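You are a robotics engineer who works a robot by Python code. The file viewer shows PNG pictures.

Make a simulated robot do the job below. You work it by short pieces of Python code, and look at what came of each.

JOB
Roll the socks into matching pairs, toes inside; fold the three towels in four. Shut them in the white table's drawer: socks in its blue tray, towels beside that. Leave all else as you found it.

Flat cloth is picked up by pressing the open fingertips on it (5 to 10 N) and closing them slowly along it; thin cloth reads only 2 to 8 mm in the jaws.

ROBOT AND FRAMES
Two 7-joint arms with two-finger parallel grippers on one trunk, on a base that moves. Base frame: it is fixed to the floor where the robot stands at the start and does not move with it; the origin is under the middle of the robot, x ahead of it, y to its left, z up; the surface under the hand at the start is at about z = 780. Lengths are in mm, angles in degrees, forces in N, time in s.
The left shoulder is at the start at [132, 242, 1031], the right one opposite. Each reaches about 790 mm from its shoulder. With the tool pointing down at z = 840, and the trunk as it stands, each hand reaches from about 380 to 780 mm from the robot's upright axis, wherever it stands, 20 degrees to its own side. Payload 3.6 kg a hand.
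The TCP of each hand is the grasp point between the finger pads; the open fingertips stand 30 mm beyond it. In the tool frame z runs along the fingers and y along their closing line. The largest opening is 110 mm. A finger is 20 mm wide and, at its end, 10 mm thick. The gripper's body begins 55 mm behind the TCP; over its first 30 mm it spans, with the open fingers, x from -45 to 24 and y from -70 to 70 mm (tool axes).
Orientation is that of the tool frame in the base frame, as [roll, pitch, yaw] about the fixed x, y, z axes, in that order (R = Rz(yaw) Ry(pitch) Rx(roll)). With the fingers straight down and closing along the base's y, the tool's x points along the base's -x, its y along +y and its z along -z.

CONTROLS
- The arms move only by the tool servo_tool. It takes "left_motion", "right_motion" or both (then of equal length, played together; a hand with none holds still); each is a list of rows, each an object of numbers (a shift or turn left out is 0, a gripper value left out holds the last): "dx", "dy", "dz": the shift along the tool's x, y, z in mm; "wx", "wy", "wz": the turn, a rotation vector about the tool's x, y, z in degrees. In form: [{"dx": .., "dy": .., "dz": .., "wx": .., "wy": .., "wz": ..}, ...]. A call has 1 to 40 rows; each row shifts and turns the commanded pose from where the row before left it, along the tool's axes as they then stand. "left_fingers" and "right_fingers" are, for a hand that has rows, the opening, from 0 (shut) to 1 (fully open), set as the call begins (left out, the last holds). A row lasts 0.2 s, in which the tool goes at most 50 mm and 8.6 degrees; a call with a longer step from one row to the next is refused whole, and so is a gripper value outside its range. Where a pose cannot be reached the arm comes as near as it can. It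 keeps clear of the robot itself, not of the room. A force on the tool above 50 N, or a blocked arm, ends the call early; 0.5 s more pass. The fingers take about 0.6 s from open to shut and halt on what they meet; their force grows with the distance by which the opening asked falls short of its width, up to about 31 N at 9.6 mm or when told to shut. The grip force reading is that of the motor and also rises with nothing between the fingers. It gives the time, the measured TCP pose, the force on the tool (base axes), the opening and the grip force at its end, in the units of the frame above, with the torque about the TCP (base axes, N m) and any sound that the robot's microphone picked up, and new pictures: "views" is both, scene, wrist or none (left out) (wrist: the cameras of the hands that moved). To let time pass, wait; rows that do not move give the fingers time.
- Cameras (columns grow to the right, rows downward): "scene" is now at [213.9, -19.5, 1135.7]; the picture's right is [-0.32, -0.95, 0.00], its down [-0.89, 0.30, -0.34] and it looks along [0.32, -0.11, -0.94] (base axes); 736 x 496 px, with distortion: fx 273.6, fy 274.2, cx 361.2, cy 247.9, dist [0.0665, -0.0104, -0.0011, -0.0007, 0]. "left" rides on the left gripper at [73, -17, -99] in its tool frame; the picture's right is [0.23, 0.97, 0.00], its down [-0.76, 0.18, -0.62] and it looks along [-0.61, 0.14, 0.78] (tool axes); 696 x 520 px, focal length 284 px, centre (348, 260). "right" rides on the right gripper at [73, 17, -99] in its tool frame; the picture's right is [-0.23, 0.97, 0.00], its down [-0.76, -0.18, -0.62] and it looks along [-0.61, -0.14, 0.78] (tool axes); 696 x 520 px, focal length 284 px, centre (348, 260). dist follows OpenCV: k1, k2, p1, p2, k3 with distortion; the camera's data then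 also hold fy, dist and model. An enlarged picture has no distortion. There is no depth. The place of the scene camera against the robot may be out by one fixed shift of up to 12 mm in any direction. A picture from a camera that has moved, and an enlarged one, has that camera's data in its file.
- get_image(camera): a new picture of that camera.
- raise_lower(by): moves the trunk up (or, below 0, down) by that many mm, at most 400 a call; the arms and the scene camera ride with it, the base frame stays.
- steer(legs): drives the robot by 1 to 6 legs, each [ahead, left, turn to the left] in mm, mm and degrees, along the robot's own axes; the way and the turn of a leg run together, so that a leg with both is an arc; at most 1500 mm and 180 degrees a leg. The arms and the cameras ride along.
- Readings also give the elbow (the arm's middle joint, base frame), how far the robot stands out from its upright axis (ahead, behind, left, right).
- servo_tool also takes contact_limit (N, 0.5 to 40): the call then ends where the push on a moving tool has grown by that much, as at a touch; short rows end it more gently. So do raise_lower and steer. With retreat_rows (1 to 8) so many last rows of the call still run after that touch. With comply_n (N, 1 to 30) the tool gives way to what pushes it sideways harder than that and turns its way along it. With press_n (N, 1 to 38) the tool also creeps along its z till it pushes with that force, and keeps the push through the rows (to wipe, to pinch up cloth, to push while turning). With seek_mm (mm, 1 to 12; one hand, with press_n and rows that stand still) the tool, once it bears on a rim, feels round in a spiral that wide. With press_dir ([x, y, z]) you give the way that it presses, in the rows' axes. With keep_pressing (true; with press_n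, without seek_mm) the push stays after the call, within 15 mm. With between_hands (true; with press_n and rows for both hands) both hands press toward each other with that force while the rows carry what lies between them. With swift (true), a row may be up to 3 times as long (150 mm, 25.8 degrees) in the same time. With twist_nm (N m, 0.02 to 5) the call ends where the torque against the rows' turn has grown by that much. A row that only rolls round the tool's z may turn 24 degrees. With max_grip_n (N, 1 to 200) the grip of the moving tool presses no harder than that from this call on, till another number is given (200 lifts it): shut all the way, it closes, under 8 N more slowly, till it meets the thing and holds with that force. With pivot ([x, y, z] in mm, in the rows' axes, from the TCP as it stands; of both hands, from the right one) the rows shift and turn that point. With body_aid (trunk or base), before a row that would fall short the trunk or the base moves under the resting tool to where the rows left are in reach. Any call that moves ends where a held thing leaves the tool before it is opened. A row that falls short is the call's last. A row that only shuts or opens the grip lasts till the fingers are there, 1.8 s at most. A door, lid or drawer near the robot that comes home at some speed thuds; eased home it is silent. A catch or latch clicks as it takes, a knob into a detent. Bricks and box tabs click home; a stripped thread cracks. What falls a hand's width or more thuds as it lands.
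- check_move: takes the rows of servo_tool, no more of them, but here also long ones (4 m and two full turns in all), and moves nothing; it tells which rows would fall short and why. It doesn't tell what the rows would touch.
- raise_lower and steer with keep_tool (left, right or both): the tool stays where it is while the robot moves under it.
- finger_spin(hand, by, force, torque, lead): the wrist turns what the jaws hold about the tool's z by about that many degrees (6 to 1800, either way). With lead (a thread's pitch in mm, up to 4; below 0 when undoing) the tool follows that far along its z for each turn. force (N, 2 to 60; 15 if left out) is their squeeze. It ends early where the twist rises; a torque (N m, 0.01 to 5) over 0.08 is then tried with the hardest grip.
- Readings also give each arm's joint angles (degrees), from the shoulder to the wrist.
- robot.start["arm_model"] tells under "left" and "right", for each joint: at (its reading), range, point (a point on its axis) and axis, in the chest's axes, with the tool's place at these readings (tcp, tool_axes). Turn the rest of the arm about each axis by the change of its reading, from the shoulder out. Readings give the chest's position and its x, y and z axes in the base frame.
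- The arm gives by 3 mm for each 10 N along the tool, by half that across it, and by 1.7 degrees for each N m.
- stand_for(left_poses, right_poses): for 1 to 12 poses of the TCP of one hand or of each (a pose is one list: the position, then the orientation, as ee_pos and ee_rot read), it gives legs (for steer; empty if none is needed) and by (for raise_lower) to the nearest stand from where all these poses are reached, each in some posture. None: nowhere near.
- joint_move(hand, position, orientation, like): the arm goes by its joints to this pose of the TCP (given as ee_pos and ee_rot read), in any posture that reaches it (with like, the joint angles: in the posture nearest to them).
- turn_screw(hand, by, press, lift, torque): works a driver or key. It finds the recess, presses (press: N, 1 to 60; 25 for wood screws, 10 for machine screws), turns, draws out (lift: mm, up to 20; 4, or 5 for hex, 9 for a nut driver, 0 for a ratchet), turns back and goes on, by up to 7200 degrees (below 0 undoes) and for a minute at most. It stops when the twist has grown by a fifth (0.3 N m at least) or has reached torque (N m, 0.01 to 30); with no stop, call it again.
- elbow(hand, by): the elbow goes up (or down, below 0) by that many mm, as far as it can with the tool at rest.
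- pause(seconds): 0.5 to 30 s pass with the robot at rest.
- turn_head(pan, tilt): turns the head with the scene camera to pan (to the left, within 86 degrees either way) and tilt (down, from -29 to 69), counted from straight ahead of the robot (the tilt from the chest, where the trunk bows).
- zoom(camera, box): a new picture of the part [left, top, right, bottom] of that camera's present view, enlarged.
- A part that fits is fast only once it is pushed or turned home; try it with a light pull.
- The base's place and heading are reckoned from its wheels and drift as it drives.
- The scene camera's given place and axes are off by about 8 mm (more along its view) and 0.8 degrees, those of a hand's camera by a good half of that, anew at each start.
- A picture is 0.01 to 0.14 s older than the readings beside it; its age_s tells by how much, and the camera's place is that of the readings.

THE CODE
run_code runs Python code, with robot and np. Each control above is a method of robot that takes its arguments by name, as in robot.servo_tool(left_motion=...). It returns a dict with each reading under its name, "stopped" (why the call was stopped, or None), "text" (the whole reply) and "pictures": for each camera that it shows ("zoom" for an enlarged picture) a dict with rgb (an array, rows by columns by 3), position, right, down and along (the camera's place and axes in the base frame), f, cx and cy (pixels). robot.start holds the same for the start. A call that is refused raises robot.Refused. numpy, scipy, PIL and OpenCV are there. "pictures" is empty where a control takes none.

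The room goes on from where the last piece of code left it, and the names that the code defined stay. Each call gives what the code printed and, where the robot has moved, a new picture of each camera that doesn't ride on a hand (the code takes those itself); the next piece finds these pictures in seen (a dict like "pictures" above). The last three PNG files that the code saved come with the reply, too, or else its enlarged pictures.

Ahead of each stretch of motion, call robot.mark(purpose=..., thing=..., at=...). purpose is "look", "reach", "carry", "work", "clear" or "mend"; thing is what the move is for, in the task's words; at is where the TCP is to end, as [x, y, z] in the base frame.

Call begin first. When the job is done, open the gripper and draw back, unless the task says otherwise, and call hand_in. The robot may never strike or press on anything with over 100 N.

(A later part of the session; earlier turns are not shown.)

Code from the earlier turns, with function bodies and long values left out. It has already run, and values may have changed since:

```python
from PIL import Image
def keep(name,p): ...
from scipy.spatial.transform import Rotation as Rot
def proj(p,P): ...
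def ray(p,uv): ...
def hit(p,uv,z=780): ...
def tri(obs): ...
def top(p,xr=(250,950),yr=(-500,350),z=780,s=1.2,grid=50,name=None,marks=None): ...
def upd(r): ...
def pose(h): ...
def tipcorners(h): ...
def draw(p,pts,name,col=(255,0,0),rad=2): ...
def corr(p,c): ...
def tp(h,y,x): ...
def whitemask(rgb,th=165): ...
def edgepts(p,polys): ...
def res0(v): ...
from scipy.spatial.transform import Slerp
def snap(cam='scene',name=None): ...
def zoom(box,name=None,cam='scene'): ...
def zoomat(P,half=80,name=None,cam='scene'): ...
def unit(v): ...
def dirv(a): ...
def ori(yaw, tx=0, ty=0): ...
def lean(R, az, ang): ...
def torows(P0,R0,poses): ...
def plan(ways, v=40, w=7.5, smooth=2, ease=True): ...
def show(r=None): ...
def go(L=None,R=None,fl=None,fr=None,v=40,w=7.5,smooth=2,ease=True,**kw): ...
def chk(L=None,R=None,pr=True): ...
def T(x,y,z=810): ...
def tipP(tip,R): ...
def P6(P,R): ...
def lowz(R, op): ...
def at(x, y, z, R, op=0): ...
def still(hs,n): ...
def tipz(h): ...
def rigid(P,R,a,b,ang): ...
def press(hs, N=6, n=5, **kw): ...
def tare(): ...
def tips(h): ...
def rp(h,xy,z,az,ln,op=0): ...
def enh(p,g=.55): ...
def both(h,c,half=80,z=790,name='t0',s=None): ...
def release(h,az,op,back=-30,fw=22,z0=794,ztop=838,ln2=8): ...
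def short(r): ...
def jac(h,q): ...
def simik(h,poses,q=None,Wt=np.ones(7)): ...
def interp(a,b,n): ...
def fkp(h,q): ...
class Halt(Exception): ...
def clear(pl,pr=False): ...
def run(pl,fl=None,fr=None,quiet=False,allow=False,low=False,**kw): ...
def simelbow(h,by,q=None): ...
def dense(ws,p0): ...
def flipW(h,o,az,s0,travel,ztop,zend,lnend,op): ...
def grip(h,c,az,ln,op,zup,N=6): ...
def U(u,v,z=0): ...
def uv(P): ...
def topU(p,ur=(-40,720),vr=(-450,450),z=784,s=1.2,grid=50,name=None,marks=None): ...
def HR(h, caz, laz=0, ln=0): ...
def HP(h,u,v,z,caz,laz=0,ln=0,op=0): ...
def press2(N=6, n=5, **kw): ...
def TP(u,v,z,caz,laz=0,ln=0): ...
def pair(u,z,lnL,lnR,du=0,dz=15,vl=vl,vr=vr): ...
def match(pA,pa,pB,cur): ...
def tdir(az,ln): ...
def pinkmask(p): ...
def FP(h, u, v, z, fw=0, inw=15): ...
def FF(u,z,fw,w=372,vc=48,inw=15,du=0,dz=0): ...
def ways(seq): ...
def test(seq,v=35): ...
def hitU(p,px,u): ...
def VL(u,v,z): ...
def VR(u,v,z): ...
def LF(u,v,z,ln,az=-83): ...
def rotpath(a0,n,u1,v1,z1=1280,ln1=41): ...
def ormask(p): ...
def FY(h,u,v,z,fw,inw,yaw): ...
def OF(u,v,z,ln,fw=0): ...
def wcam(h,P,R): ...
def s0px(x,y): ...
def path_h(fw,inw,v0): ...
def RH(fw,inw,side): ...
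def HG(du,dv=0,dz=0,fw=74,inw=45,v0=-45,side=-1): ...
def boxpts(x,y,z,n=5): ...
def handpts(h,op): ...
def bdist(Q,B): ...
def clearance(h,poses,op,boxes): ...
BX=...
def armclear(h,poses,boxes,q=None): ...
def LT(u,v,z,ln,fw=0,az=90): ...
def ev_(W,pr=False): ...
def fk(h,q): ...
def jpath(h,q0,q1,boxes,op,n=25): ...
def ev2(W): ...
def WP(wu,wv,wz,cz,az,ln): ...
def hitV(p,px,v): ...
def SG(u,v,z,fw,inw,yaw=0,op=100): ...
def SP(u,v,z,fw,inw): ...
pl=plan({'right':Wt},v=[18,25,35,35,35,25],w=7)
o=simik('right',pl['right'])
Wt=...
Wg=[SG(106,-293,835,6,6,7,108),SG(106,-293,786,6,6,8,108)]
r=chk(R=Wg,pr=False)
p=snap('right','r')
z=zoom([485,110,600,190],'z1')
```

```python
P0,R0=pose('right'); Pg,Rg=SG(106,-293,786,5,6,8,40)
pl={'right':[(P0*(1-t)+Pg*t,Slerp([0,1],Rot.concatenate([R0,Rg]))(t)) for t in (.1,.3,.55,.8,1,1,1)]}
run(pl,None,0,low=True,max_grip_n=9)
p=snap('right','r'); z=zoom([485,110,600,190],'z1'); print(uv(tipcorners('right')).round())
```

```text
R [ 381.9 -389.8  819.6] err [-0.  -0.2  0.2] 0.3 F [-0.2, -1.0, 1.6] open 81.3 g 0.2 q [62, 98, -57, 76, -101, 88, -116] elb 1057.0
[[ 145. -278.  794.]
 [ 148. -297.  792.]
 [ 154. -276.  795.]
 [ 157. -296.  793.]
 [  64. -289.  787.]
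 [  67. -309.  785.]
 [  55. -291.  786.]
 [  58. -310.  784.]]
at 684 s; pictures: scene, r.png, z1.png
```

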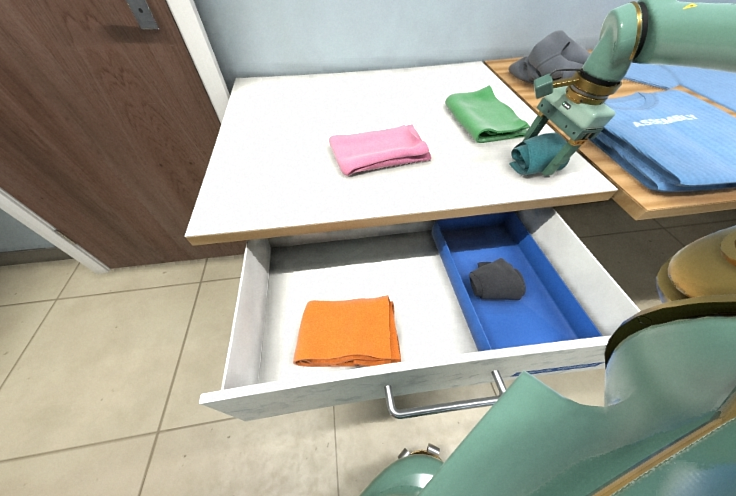

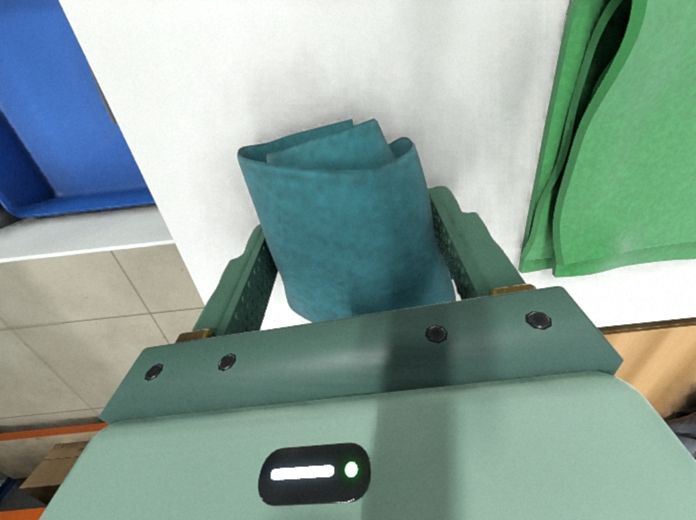

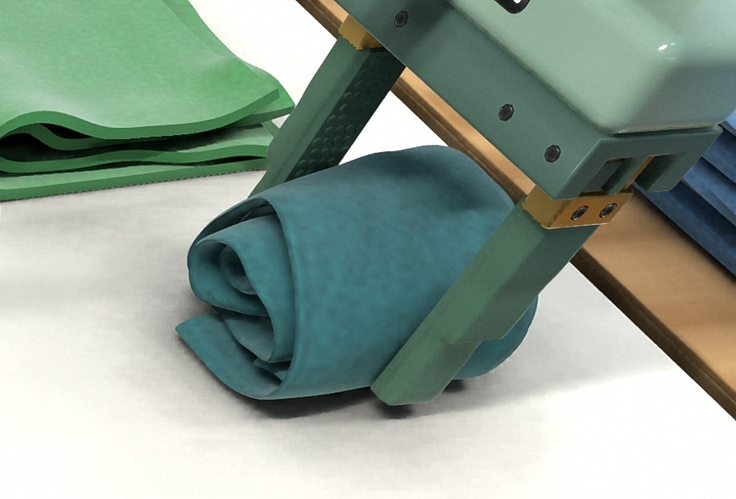

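```python
r=upd(robot.servo_tool(right_motion=[{}]*6,right_fingers=0,max_grip_n=9)); print(r['text'][:900]); show()
p=snap('right','r'); z=zoom([485,110,600,190],'z1')
```

```text
t: 688.9
left_ee_pos: [57.8, 505.8, 975.3]
left_ee_rot: [-179.7, -11.9, 21.3]
left_ft_force: [-2.5, 0.2, -5.1]
left_mean force: [-2.56, 0.05, -5.12]
left_wrist_torque: [-0.06, -0.44, -0.04]
left_opening: 45.0
left_gripper_force: 0.0
left_joint angles: [122.5, 68.8, -76.9, 132.0, -123.4, 125.9, 19.6]
left_elbow: [-191.0, 667.1, 1073.0]
right_ee_pos: [382.2, -389.6, 820.0]
right_ee_rot: [175.1, -5.9, 89.0]
right_ft_force: [-0.3, -1.0, 3.1]
right_mean force: [0.02, -1.05, 2.9]
right_wrist_torque: [0.09, 0.03, 0.01]
right_opening: 24.6
right_gripper_force: 5.2
right_joint angles: [62.0, 98.0, -56.6, 76.0, -101.2, 88.5, -115.4]
right_elbow: [81.0, -383.9, 1057.0]
right joints allow a turn about the tool's z of: [280.0, -50.0]
trunk travel left (down, up): [-152.0, 611.0]
robot x, y, heading: [-240.2, 87.6, 21.6]
stands out: [510.0, 320.0, 590.0, 740.0]
chest position: [-139.2, 125.1, 1038.0]

L [57.8, 505.8, 975.3] [-179.7, -11.9, 21.3] F [-2.5, 0.2, -5.1] open 45.0 g 0.0 q [122, 69, -77, 132, -123, 126, 20]
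R [382.2, -389.6, 820.0] [175.1, -5.9, 89.0] F [-0.3, -1.0, 3.1] open 24.6 g 5.2 q [62, 98, -57, 76, -101, 88, -115]
at 689 s; pictures: scene, r.png, z1.png
```

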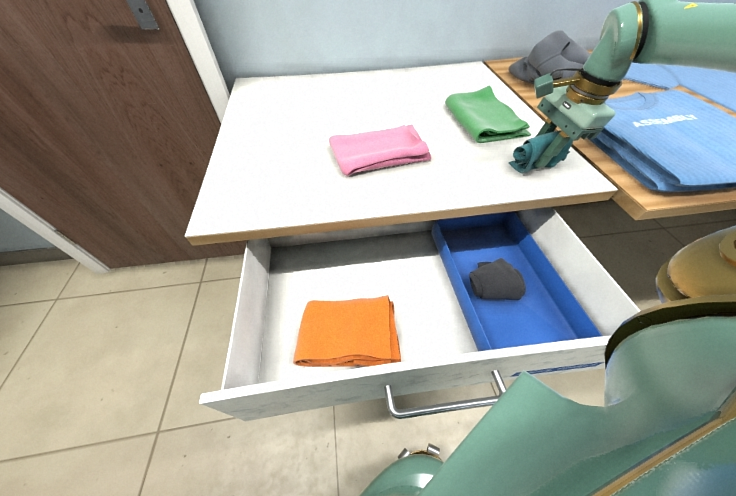

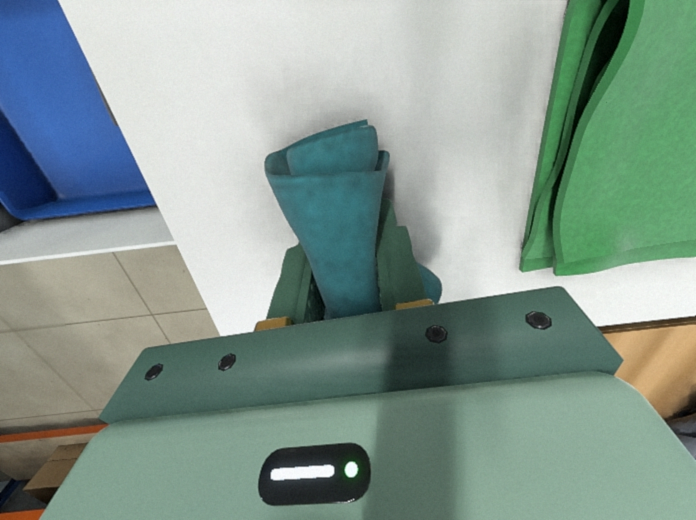

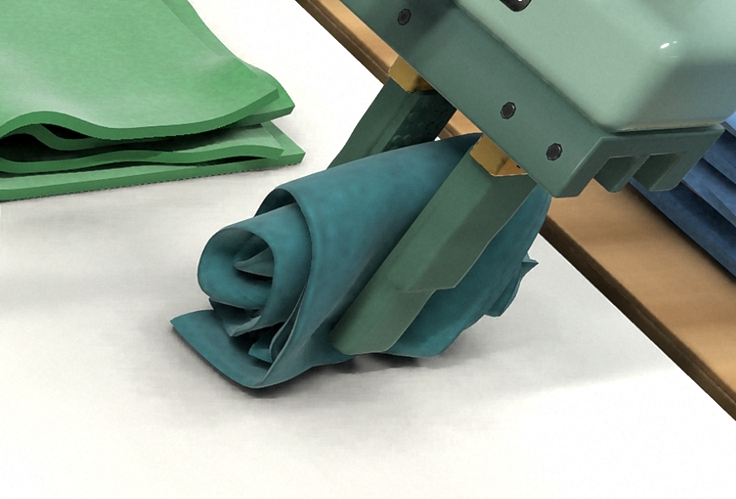

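```python
z=zoom([440,230,620,352],None)
topU(z,ur=(-280,40),vr=(-340,-90),z=605,s=2.4,grid=20,name='t1')
Wc=[SG(100,-291,845,6,6,7,25),SP(30,-262,875,8,8),SP(-90,-215,850,10,10),SP(-122,-202,770,14,11),SP(-126,-200,672,20,11)]
Wd=[SP(-138,-200,650,18,11),SP(-154,-200,626,10,11),SP(-163,-200,604,3,11)]
pl=plan({'right':Wc+Wd},v=[18,35,35,30,20,10,10,10],w=6)
print(armclear('right',pl['right'],BX), clearance('right',pl['right'],25,BX), len(pl['right']))
r=chk(R=pl['right'],pr=False); print('every row' in r['text'], r['text'][:600])
print(clearance('right',Wd[-1:],95,BX))
```

```text
({}, 0, [98, 117, -135, 126, -128, 41, -54]) {('fing', 'top'): (13, 0), ('body', 'dfront'): (15, 22)} 26
True every row is in reach
{('fing', 'dfront'): (28, 0), ('body', 'dfront'): (19, 0)}
at 689 s; pictures: scene, t1.png
```

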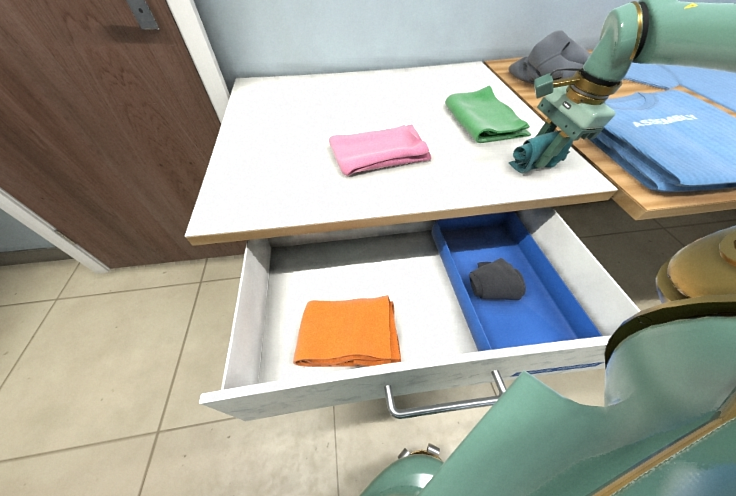

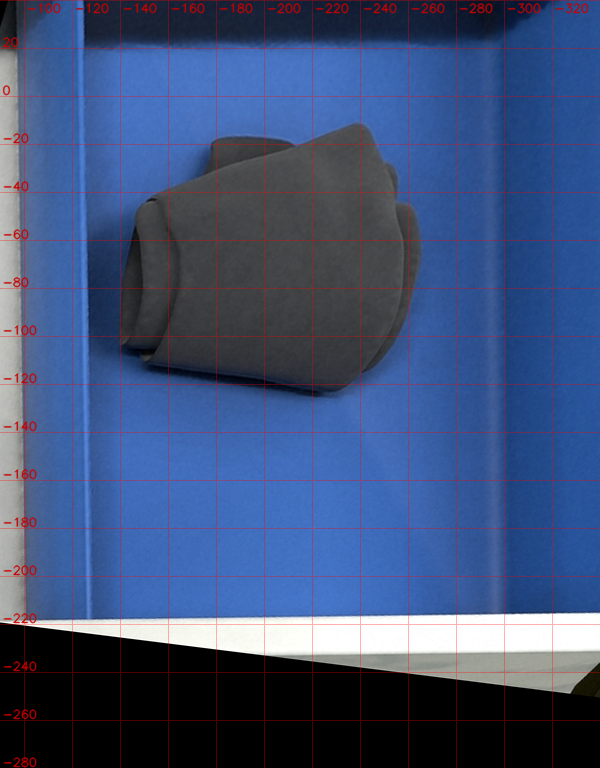

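```python
Wc=[SG(100,-291,845,6,6,7,25),SP(30,-264,878,8,8),SP(-90,-220,860,10,10),SP(-128,-206,775,14,11),SP(-136,-205,678,18,11)]
Wd=[SP(-150,-205,650,12,11),SP(-165,-205,625,5,11),SP(-174,-205,604,0,11)]
pl=plan({'right':Wc+Wd},v=[18,35,35,30,20,10,10,10],w=6)
print(armclear('right',pl['right'],BX), clearance('right',pl['right'],25,BX), len(pl['right']))
r=chk(R=pl['right'],pr=False); print(r['text'][:300])
robot.mark(purpose='carry',thing='teal sock roll',at=[float(x) for x in Wd[-1][0]])
go(R=Wc,v=[16,32,32,28,18],w=6,low=True)
z=zoom([465,255,585,336],'z1'); p=snap('right','r')
```

```text
({}, 0, [98, 117, -135, 125, -123, 43, -59]) {('fing', 'top'): (13, 0), ('body', 'dfront'): (13, 23), ('body', 'dright'): (28, 26)} 27
every row is in reach
  R [ 150.1 -265.1  704.4] err [-0.  -0.4 -1.6] 0.4 F [0.2, -0.8, 1.5] open 22.1 g 5.6 q [100, 135, -125, 137, -134, 44, -61] elb 1044.0
at 694 s; pictures: scene, z1.png, r.png
```

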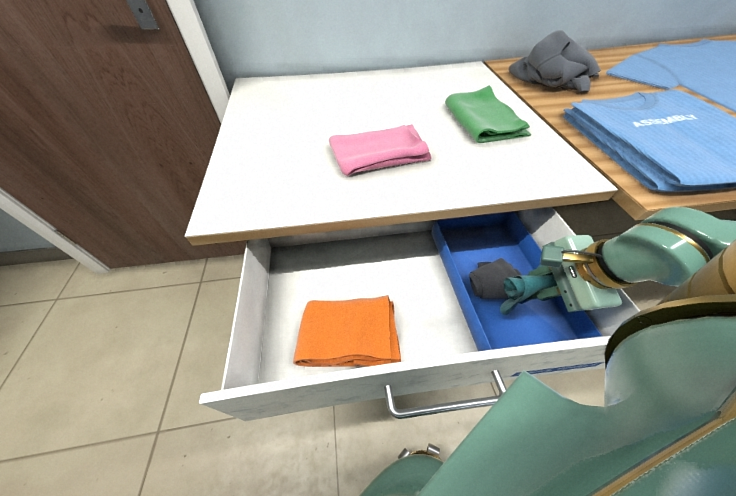

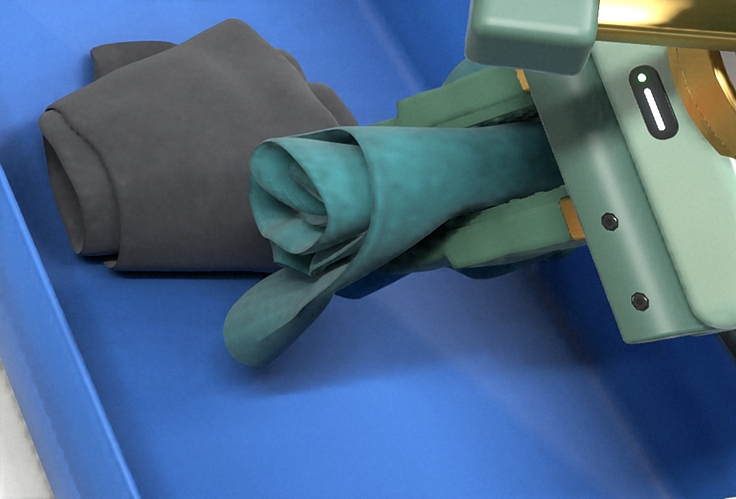

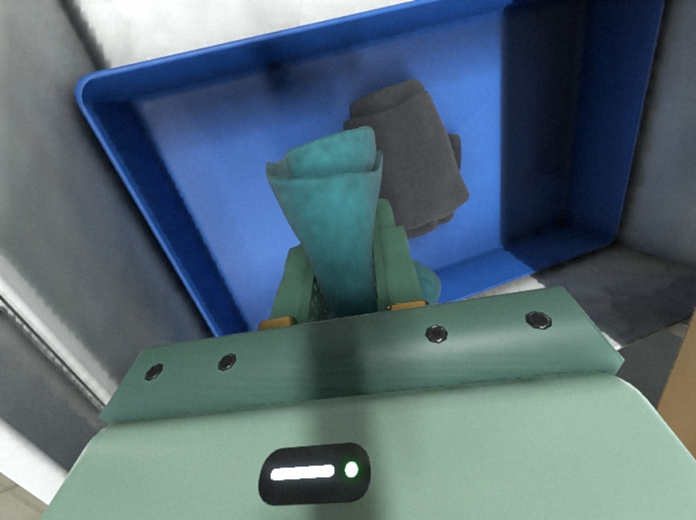

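```python
for v_ in (-150,-160,-170): print(hitV(z,(255,365),v_), hitV(z,(275,245),v_))
topU(p,ur=(-290,120),vr=(-340,-90),z=650,s=2,grid=20,name='t1')
topU(p,ur=(-290,120),vr=(-340,-90),z=605,s=2,grid=20,name='t2')
```

```text
[-175.71389905 -150.          664.95896513] [-154.93098214 -150.          702.89232496]
[-169.14166555 -160.          647.93247094] [-147.640516   -160.          687.17676208]
[-162.56943204 -170.          630.90597674] [-140.35004987 -170.          671.4611992 ]
at 694 s; pictures: t1.png, t2.png
```

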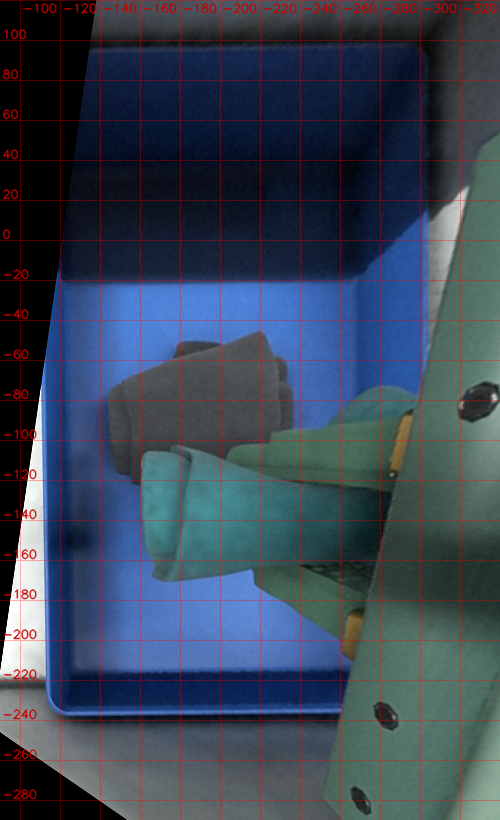

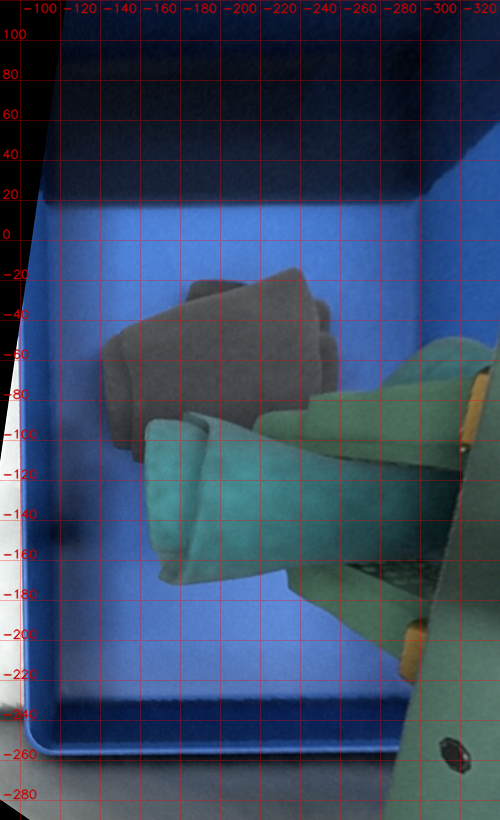

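```python
Wd1=[SP(-126,-205,655,21,11),SP(-141,-205,640,17,11),SP(-153,-205,628,11,11)]
print(clearance('right',plan({'right':Wd1},v=8)['right'],23,BX), armclear('right',Wd1,BX))
go(R=Wd1,v=9,w=4,low=True)
z=zoom([465,262,585,343],'z1'); p=snap('right','r')
```

```text
{('body', 'dfront'): (14, 8), ('body', 'dright'): (28, 8)} ({}, 0, [104, 128, -135, 130, -135, 44, -59])
  R [ 136.3 -263.   656.8] err [-0.5 -0.5 -0.1] 0.5 F [0.1, -0.9, 1.5] open 22.1 g 5.7 q [105, 129, -135, 130, -135, 44, -60] elb 1022.0
at 696 s; pictures: scene, z1.png, r.png
```

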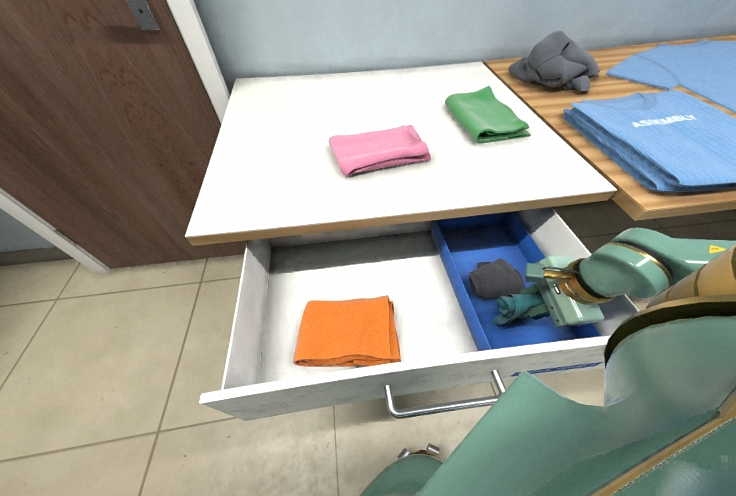

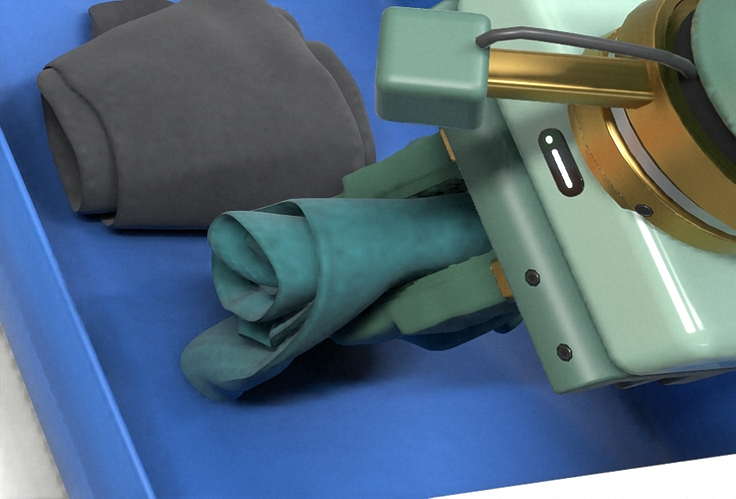

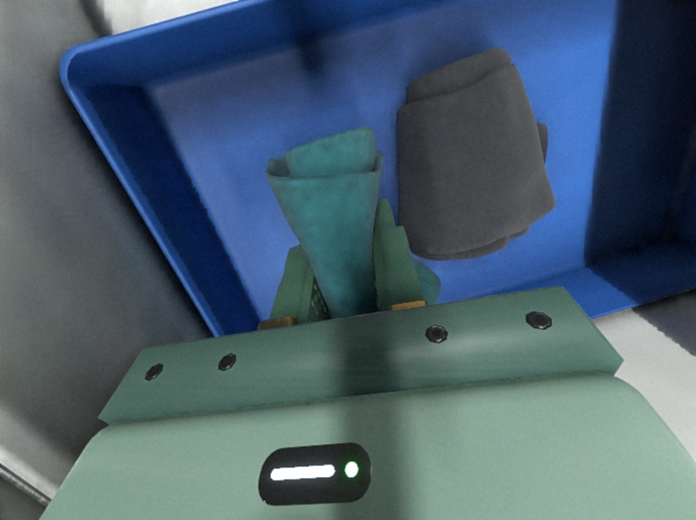

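```python
z=zoom([485,285,555,332],'z1')
Image.fromarray(enh(z['rgb']) if not isinstance(enh(z['rgb']),Image.Image) else np.array(enh(z['rgb']))).save('z2.png') if False else None
a=(255*(z['rgb']/255.)**0.55).astype(np.uint8); Image.fromarray(a).save('z2.png')
for px in [(100,420),(160,420),(120,370)]: print(uv(hit(z,px,595)))
```

```text
[-167.42508823 -158.7588529   595.        ]
[-168.91406461 -170.55092823  595.        ]
[-157.8667922  -167.03695917  595.        ]
at 696 s; pictures: z1.png, z2.png
```

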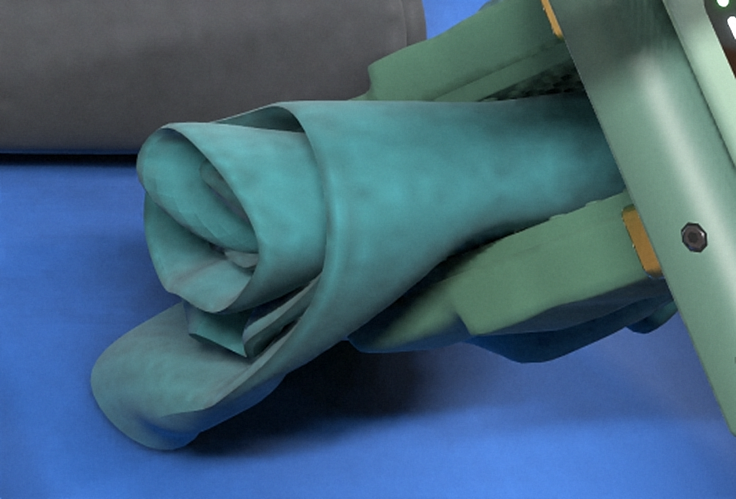

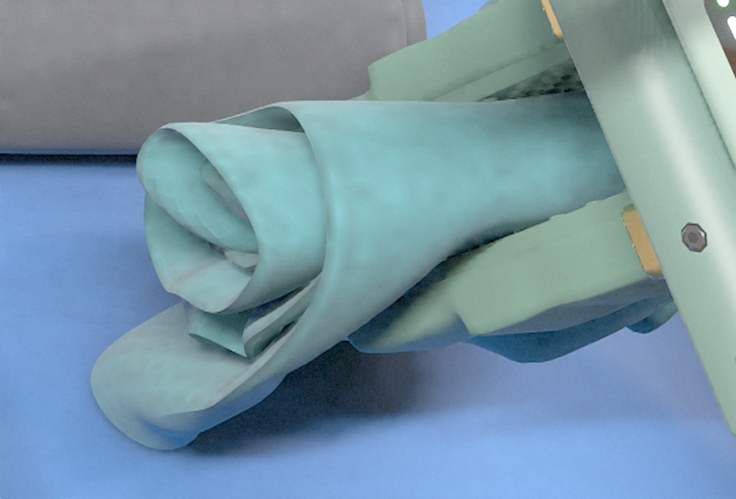

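```python
Wd2=[SP(-165,-205,622,5,11),SP(-173,-205,613,1,11)]
print(clearance('right',plan({'right':Wd2},v=6)['right'],23,BX), armclear('right',Wd2,BX))
go(R=Wd2,v=7,w=3,low=True)
z=zoom([485,290,555,337],'z1'); p=snap('right','r')
```

```text
{('body', 'dfront'): (13, 4), ('body', 'dright'): (28, 4)} ({}, 0, [102, 122, -135, 127, -125, 48, -63])
  R [ 123.4 -259.8  642.7] err [1.3 0.3 0.3] 0.3 F [-0.2, -0.9, 1.4] open 21.9 g 5.3 q [102, 121, -135, 127, -126, 48, -62] elb 1028.2
at 697 s; pictures: scene, z1.png, r.png
```

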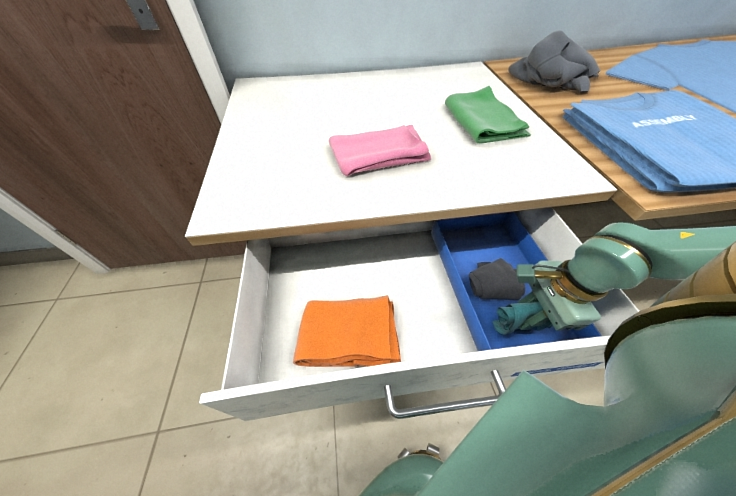

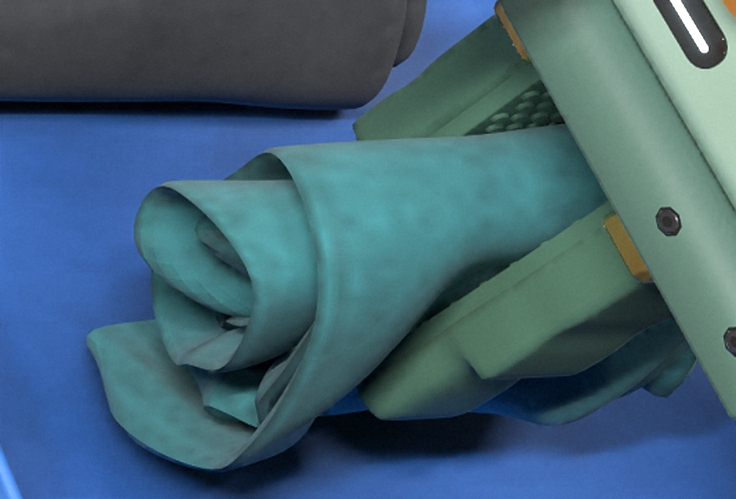

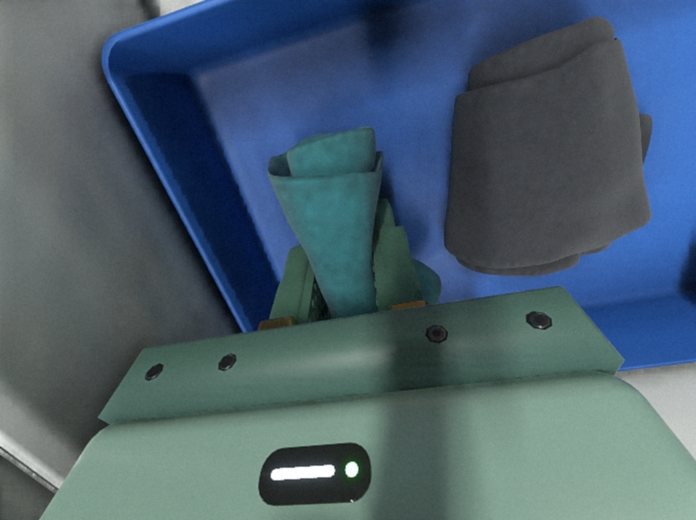

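```python
go(R=[SP(-173,-205,603,2,11)],v=6,w=3,low=True)
robot.mark(purpose='clear',thing='teal sock roll',at=[float(x) for x in SP(-160,-195,790,3,8)[0]])
P0,R0=pose('right'); Pg,Rg=SP(-173,-205,607,2,11)
pl={'right':[(P0*(1-t)+Pg*t,Rg) for t in (.25,.5,.75,1)]}
run(pl,None,86,low=True)
z=zoom([475,275,575,342],'z1'); p=snap('right','r')
```

```text
R [ 120.5 -260.   632.1] err [-1.1  0.1 -0.3] 0.3 F [0.1, -0.7, 1.6] open 22.1 g 6.1 q [103, 121, -138, 126, -127, 45, -61] elb 1023.0
  R [ 122.  -260.5  636.4] err [ 0.4 -0.4 -0. ] 0.3 F [0.0, -0.5, 1.3] open 86.6 g 0.1 q [104, 122, -137, 126, -126, 47, -63] elb 1023.1
at 700 s; pictures: scene, z1.png, r.png
```

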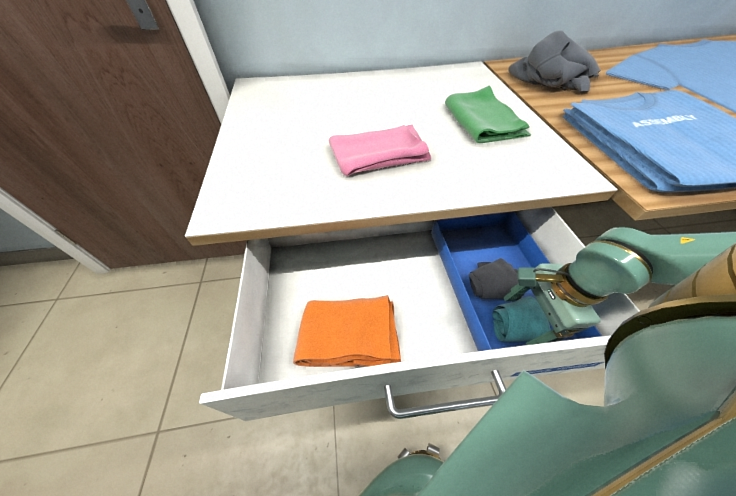

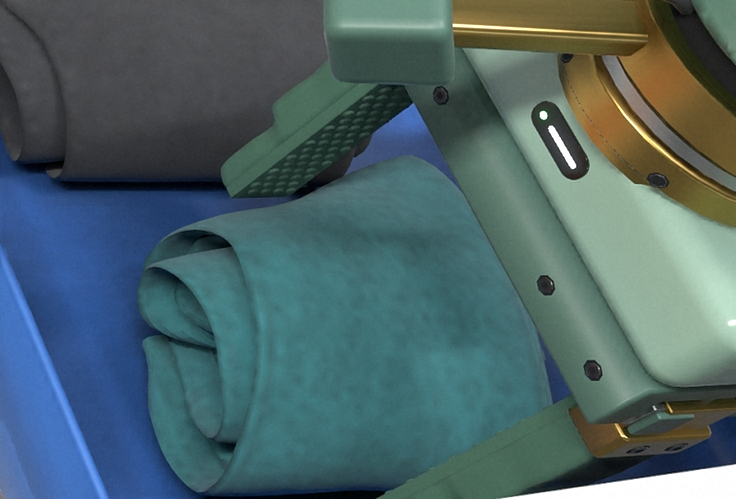

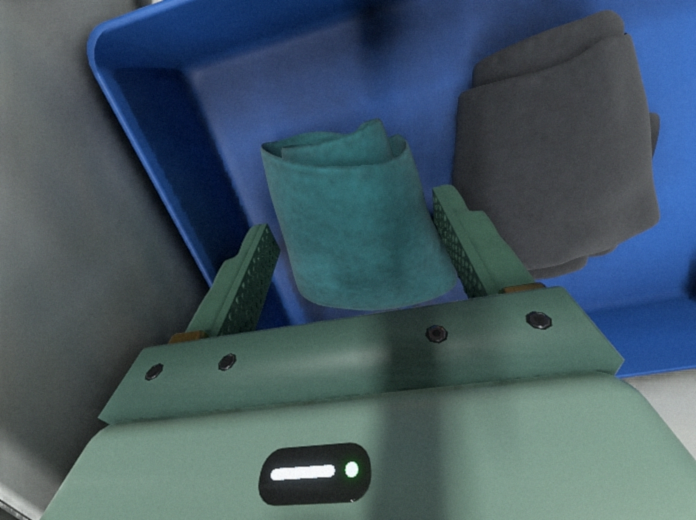

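```python
z=zoom([318,105,442,189],'z1')
topU(z,ur=(80,330),vr=(-130,170),z=795,s=2.4,grid=20,name='t1')
```

```text
at 700 s; pictures: z1.png, t1.png
```

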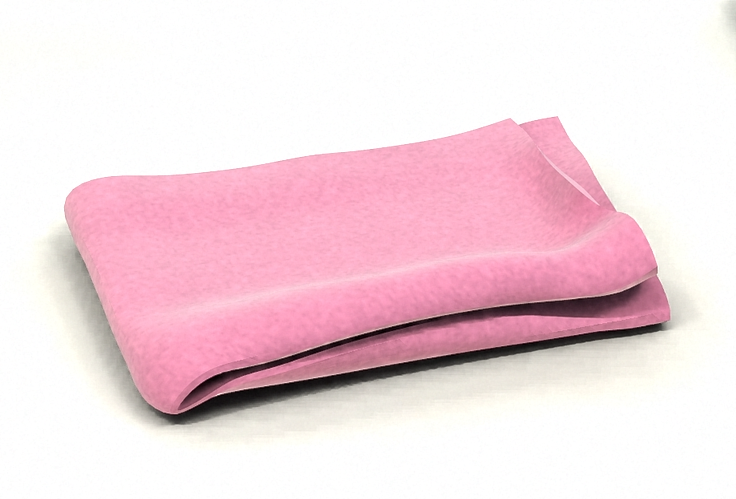

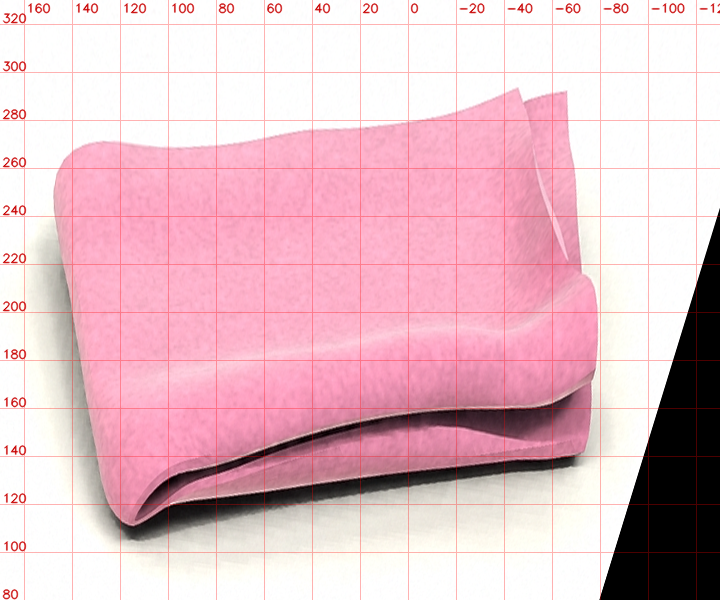

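```python
Wp=[SP(-172,-205,665,2,11),SP(-160,-200,775,2,9),TP(-90,-170,860,70,90,8),TP(80,-90,875,35,95,8),HP('right',208,-44,835,6,96,10,78)]
pl=plan({'right':Wp},v=[16,28,38,38,32],w=7.5)
print(armclear('right',pl['right'],BX), clearance('right',pl['right'],86,BX), len(pl['right']))
r=chk(R=pl['right'],pr=False); print(r['text'][:500])
Wn=[HP('right',208,-44,783,6,96,10,78),LT(200,-40,900,10),LT(150,0,970,10),LT(-100,200,960,15),LT(-150,228,797,24),LT(-150,205,760,24),LT(-150,160,710,21),LT(-150,104,640,11)]
r=chk(R=Wp+Wn,pr=False); print(r['text'][:500])
print(armclear('right',plan({'right':Wp+Wn})['right'],BX))
```

```text
({}, 0, [96, 54, -56, 51, -145, 124, -24]) {('fing', 'dfront'): (25, 2), ('body', 'dfront'): (12, 1), ('body', 'dright'): (27, 0)} 21
every row is in reach
every row is in reach
({}, 0, [39, 53, -51, 131, -164, 102, 62])
at 700 s; pictures: scene
```

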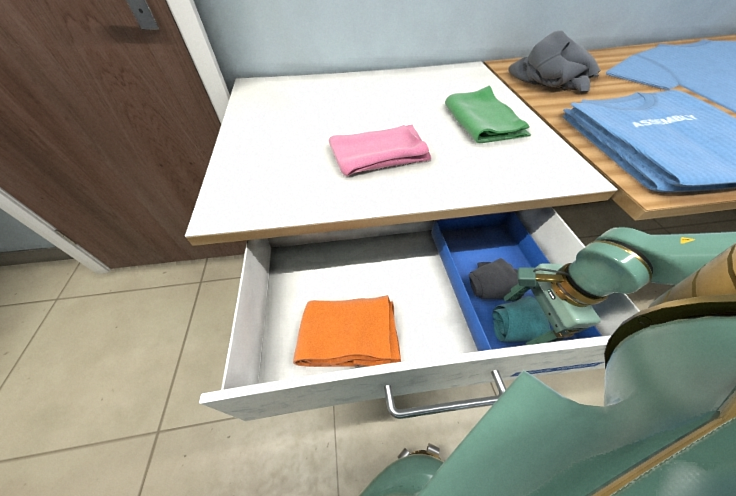

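```python
robot.mark(purpose='reach',thing='pink towel',at=[float(x) for x in Wp[-1][0]])
run(pl,None,None,low=True)
z=zoom([455,245,595,352],'z1')
p=snap('right','r')
topU(p,ur=(100,320),vr=(-130,150),z=790,s=2.6,grid=20,name='t1',marks=uv(tipcorners('right')))
print(uv(tipcorners('right')).round())
```

```text
R [ 524.6 -161.3  873.5] err [-0.6  1.2  0.4] 0.1 F [-0.3, -0.8, 1.4] open 86.6 g 0.2 q [96, 54, -57, 52, -144, 124, -23] elb 1005.9
[[222. -84. 836.]
 [202. -86. 836.]
 [223. -94. 835.]
 [203. -96. 835.]
 [213.   1. 852.]
 [193.  -1. 852.]
 [212.  10. 853.]
 [192.   8. 853.]]
at 704 s; pictures: scene, z1.png, r.png, t1.png
```

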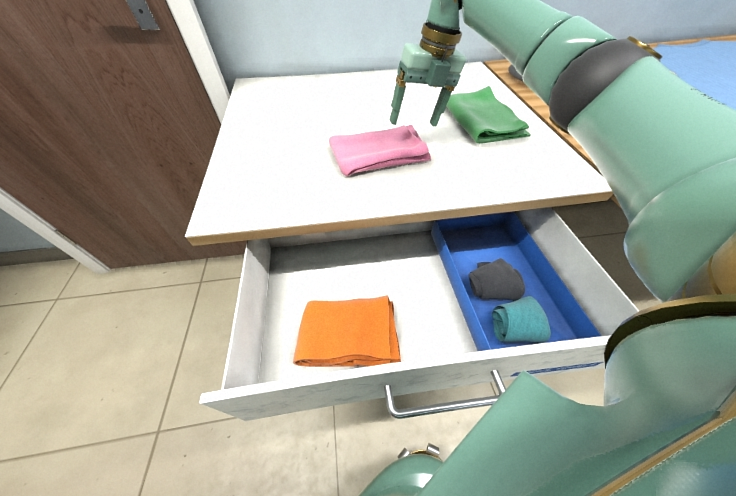

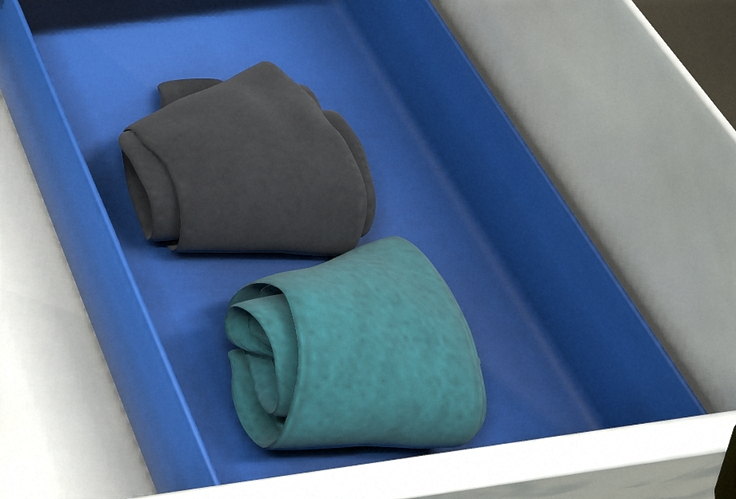

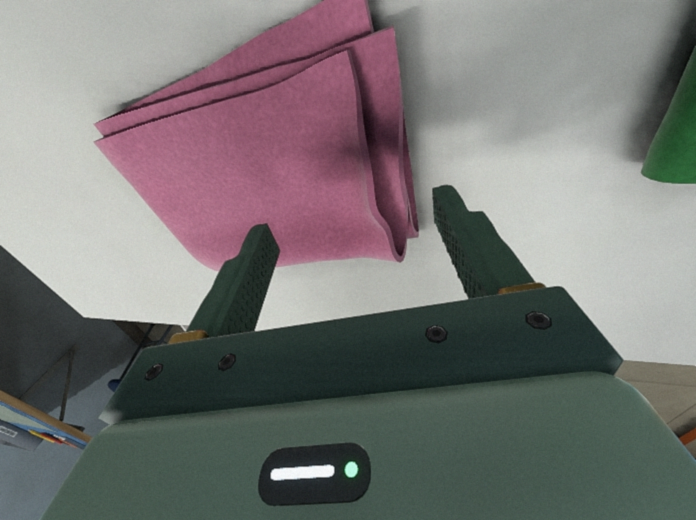

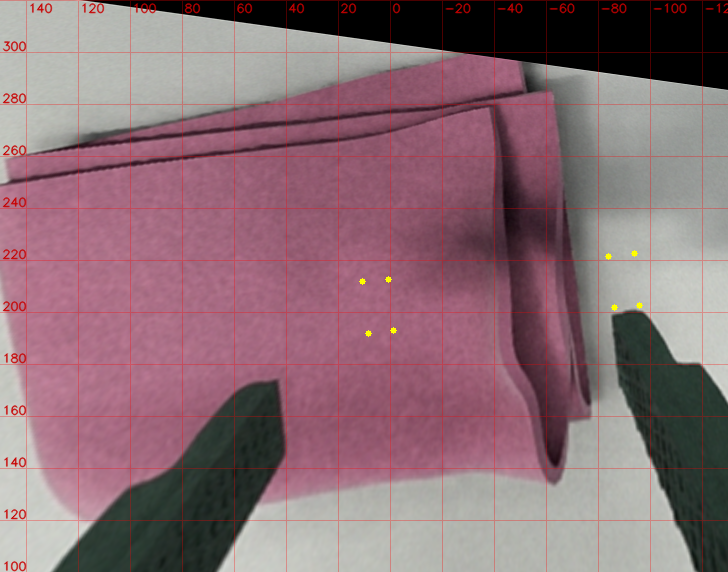

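```python
tare()
Pg=HP('right',214,-38,787,6,96,9,80)
robot.mark(purpose='reach',thing='pink towel',at=[float(x) for x in Pg[0]])
go(R=[Pg],fr=80,v=12,low=True)
press(['right'],7,n=5,low=True)
print(uv(tipcorners('right')).round())
p=snap('right','r'); z=zoom([365,105,465,173],'z1')
```

```text
R [ 533.1 -157.6  824.7] err [ 0.9 -0.5  0.2] 0.1 F [-0.1, -0.6, 1.4] open 80.5 g 0.1 q [91, 52, -56, 48, -142, 116, -21] elb 985.0
  R [ 532.9 -157.1  818. ] err [-0.2  0.5 -6.7] 0.1 F [-0.7, -0.8, 2.8] open 80.5 g 0.0 q [90, 51, -55, 48, -142, 115, -21] elb 982.1
[[229. -76. 782.]
 [209. -78. 782.]
 [230. -86. 780.]
 [210. -88. 780.]
 [221.   3. 795.]
 [201.   1. 795.]
 [220.  13. 796.]
 [200.  10. 796.]]
at 707 s; pictures: scene, r.png, z1.png
```

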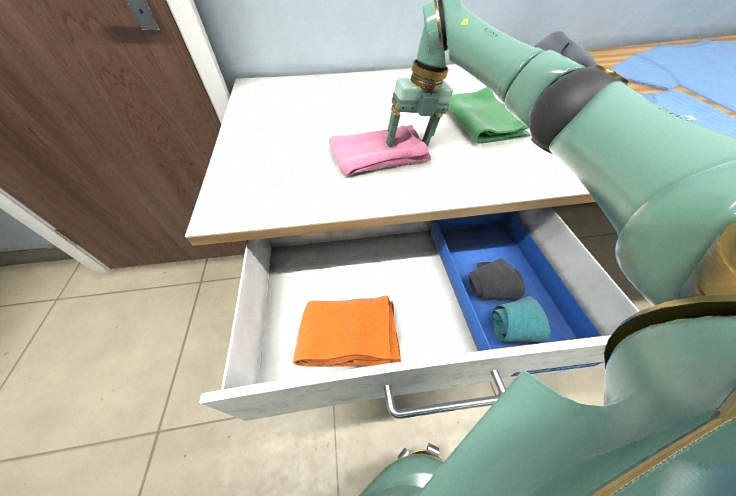

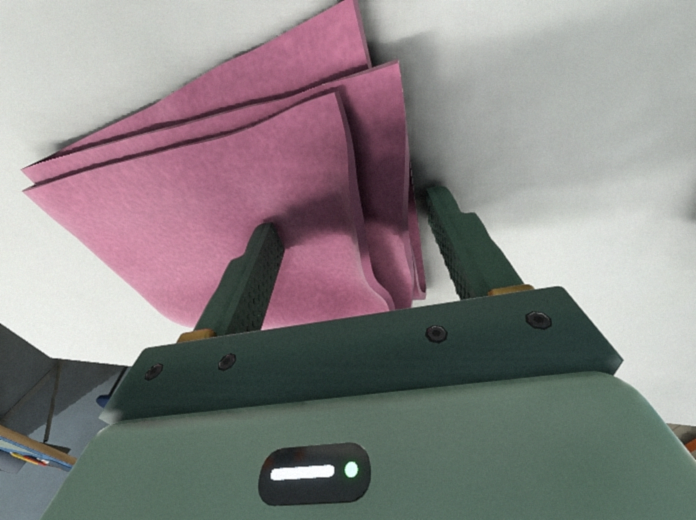

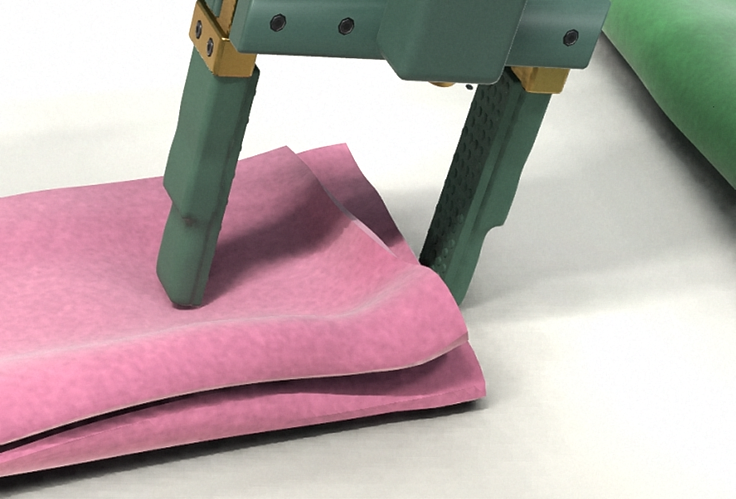

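```python
press(['right'],7,n=5,fr=0,max_grip_n=28,low=True)
print(uv(tipcorners('right')).round())
p=snap('right','r'); z=zoom([345,105,465,186],'z1')
```

```text
R [ 532.7 -155.   820.4] err [-0.2  2.1  2.4] 0.3 F [-0.7, 0.2, 9.7] open 14.7 g 31.2 q [90, 51, -56, 48, -142, 116, -20] elb 983.1
[[225. -42. 790.]
 [205. -44. 790.]
 [226. -52. 788.]
 [206. -54. 788.]
 [224. -28. 792.]
 [204. -30. 792.]
 [222. -18. 794.]
 [203. -20. 793.]]
at 709 s; pictures: scene, r.png, z1.png
```

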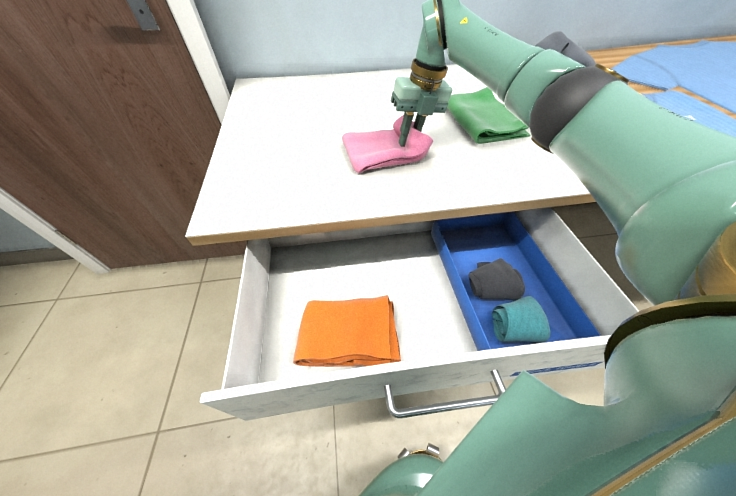

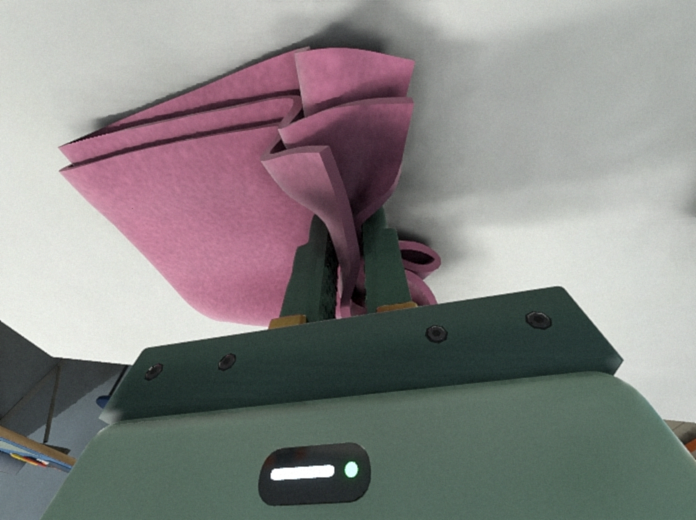

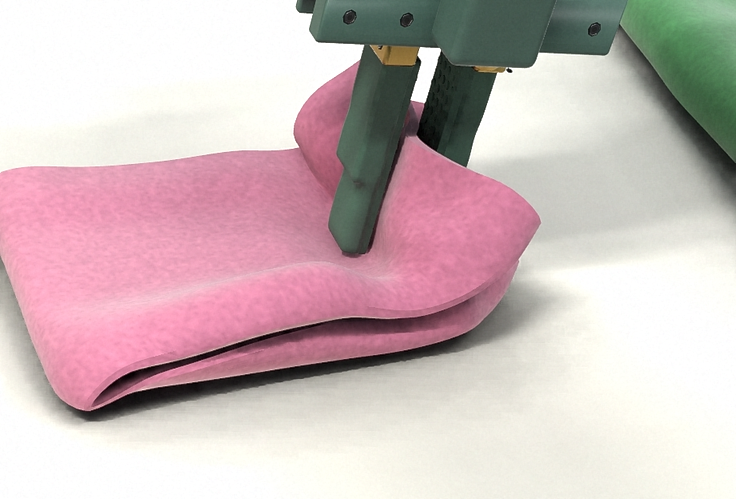

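```python
robot.mark(purpose='carry',thing='pink towel',at=[float(x) for x in LT(-150,104,640,11)[0]])
go(R=[TP(213,-25,855,5,95,12)],v=14,low=True)
p=snap('right','r'); z=zoom([335,85,475,180],'z1')
```

```text
R [ 532.8 -147.4  880.5] err [-0.3 -1.8 -3.8] 0.3 F [0.0, -0.5, 0.8] open 13.6 g 28.4 q [98, 52, -59, 48, -142, 123, -22] elb 1012.0
at 711 s; pictures: scene, r.png, z1.png
```

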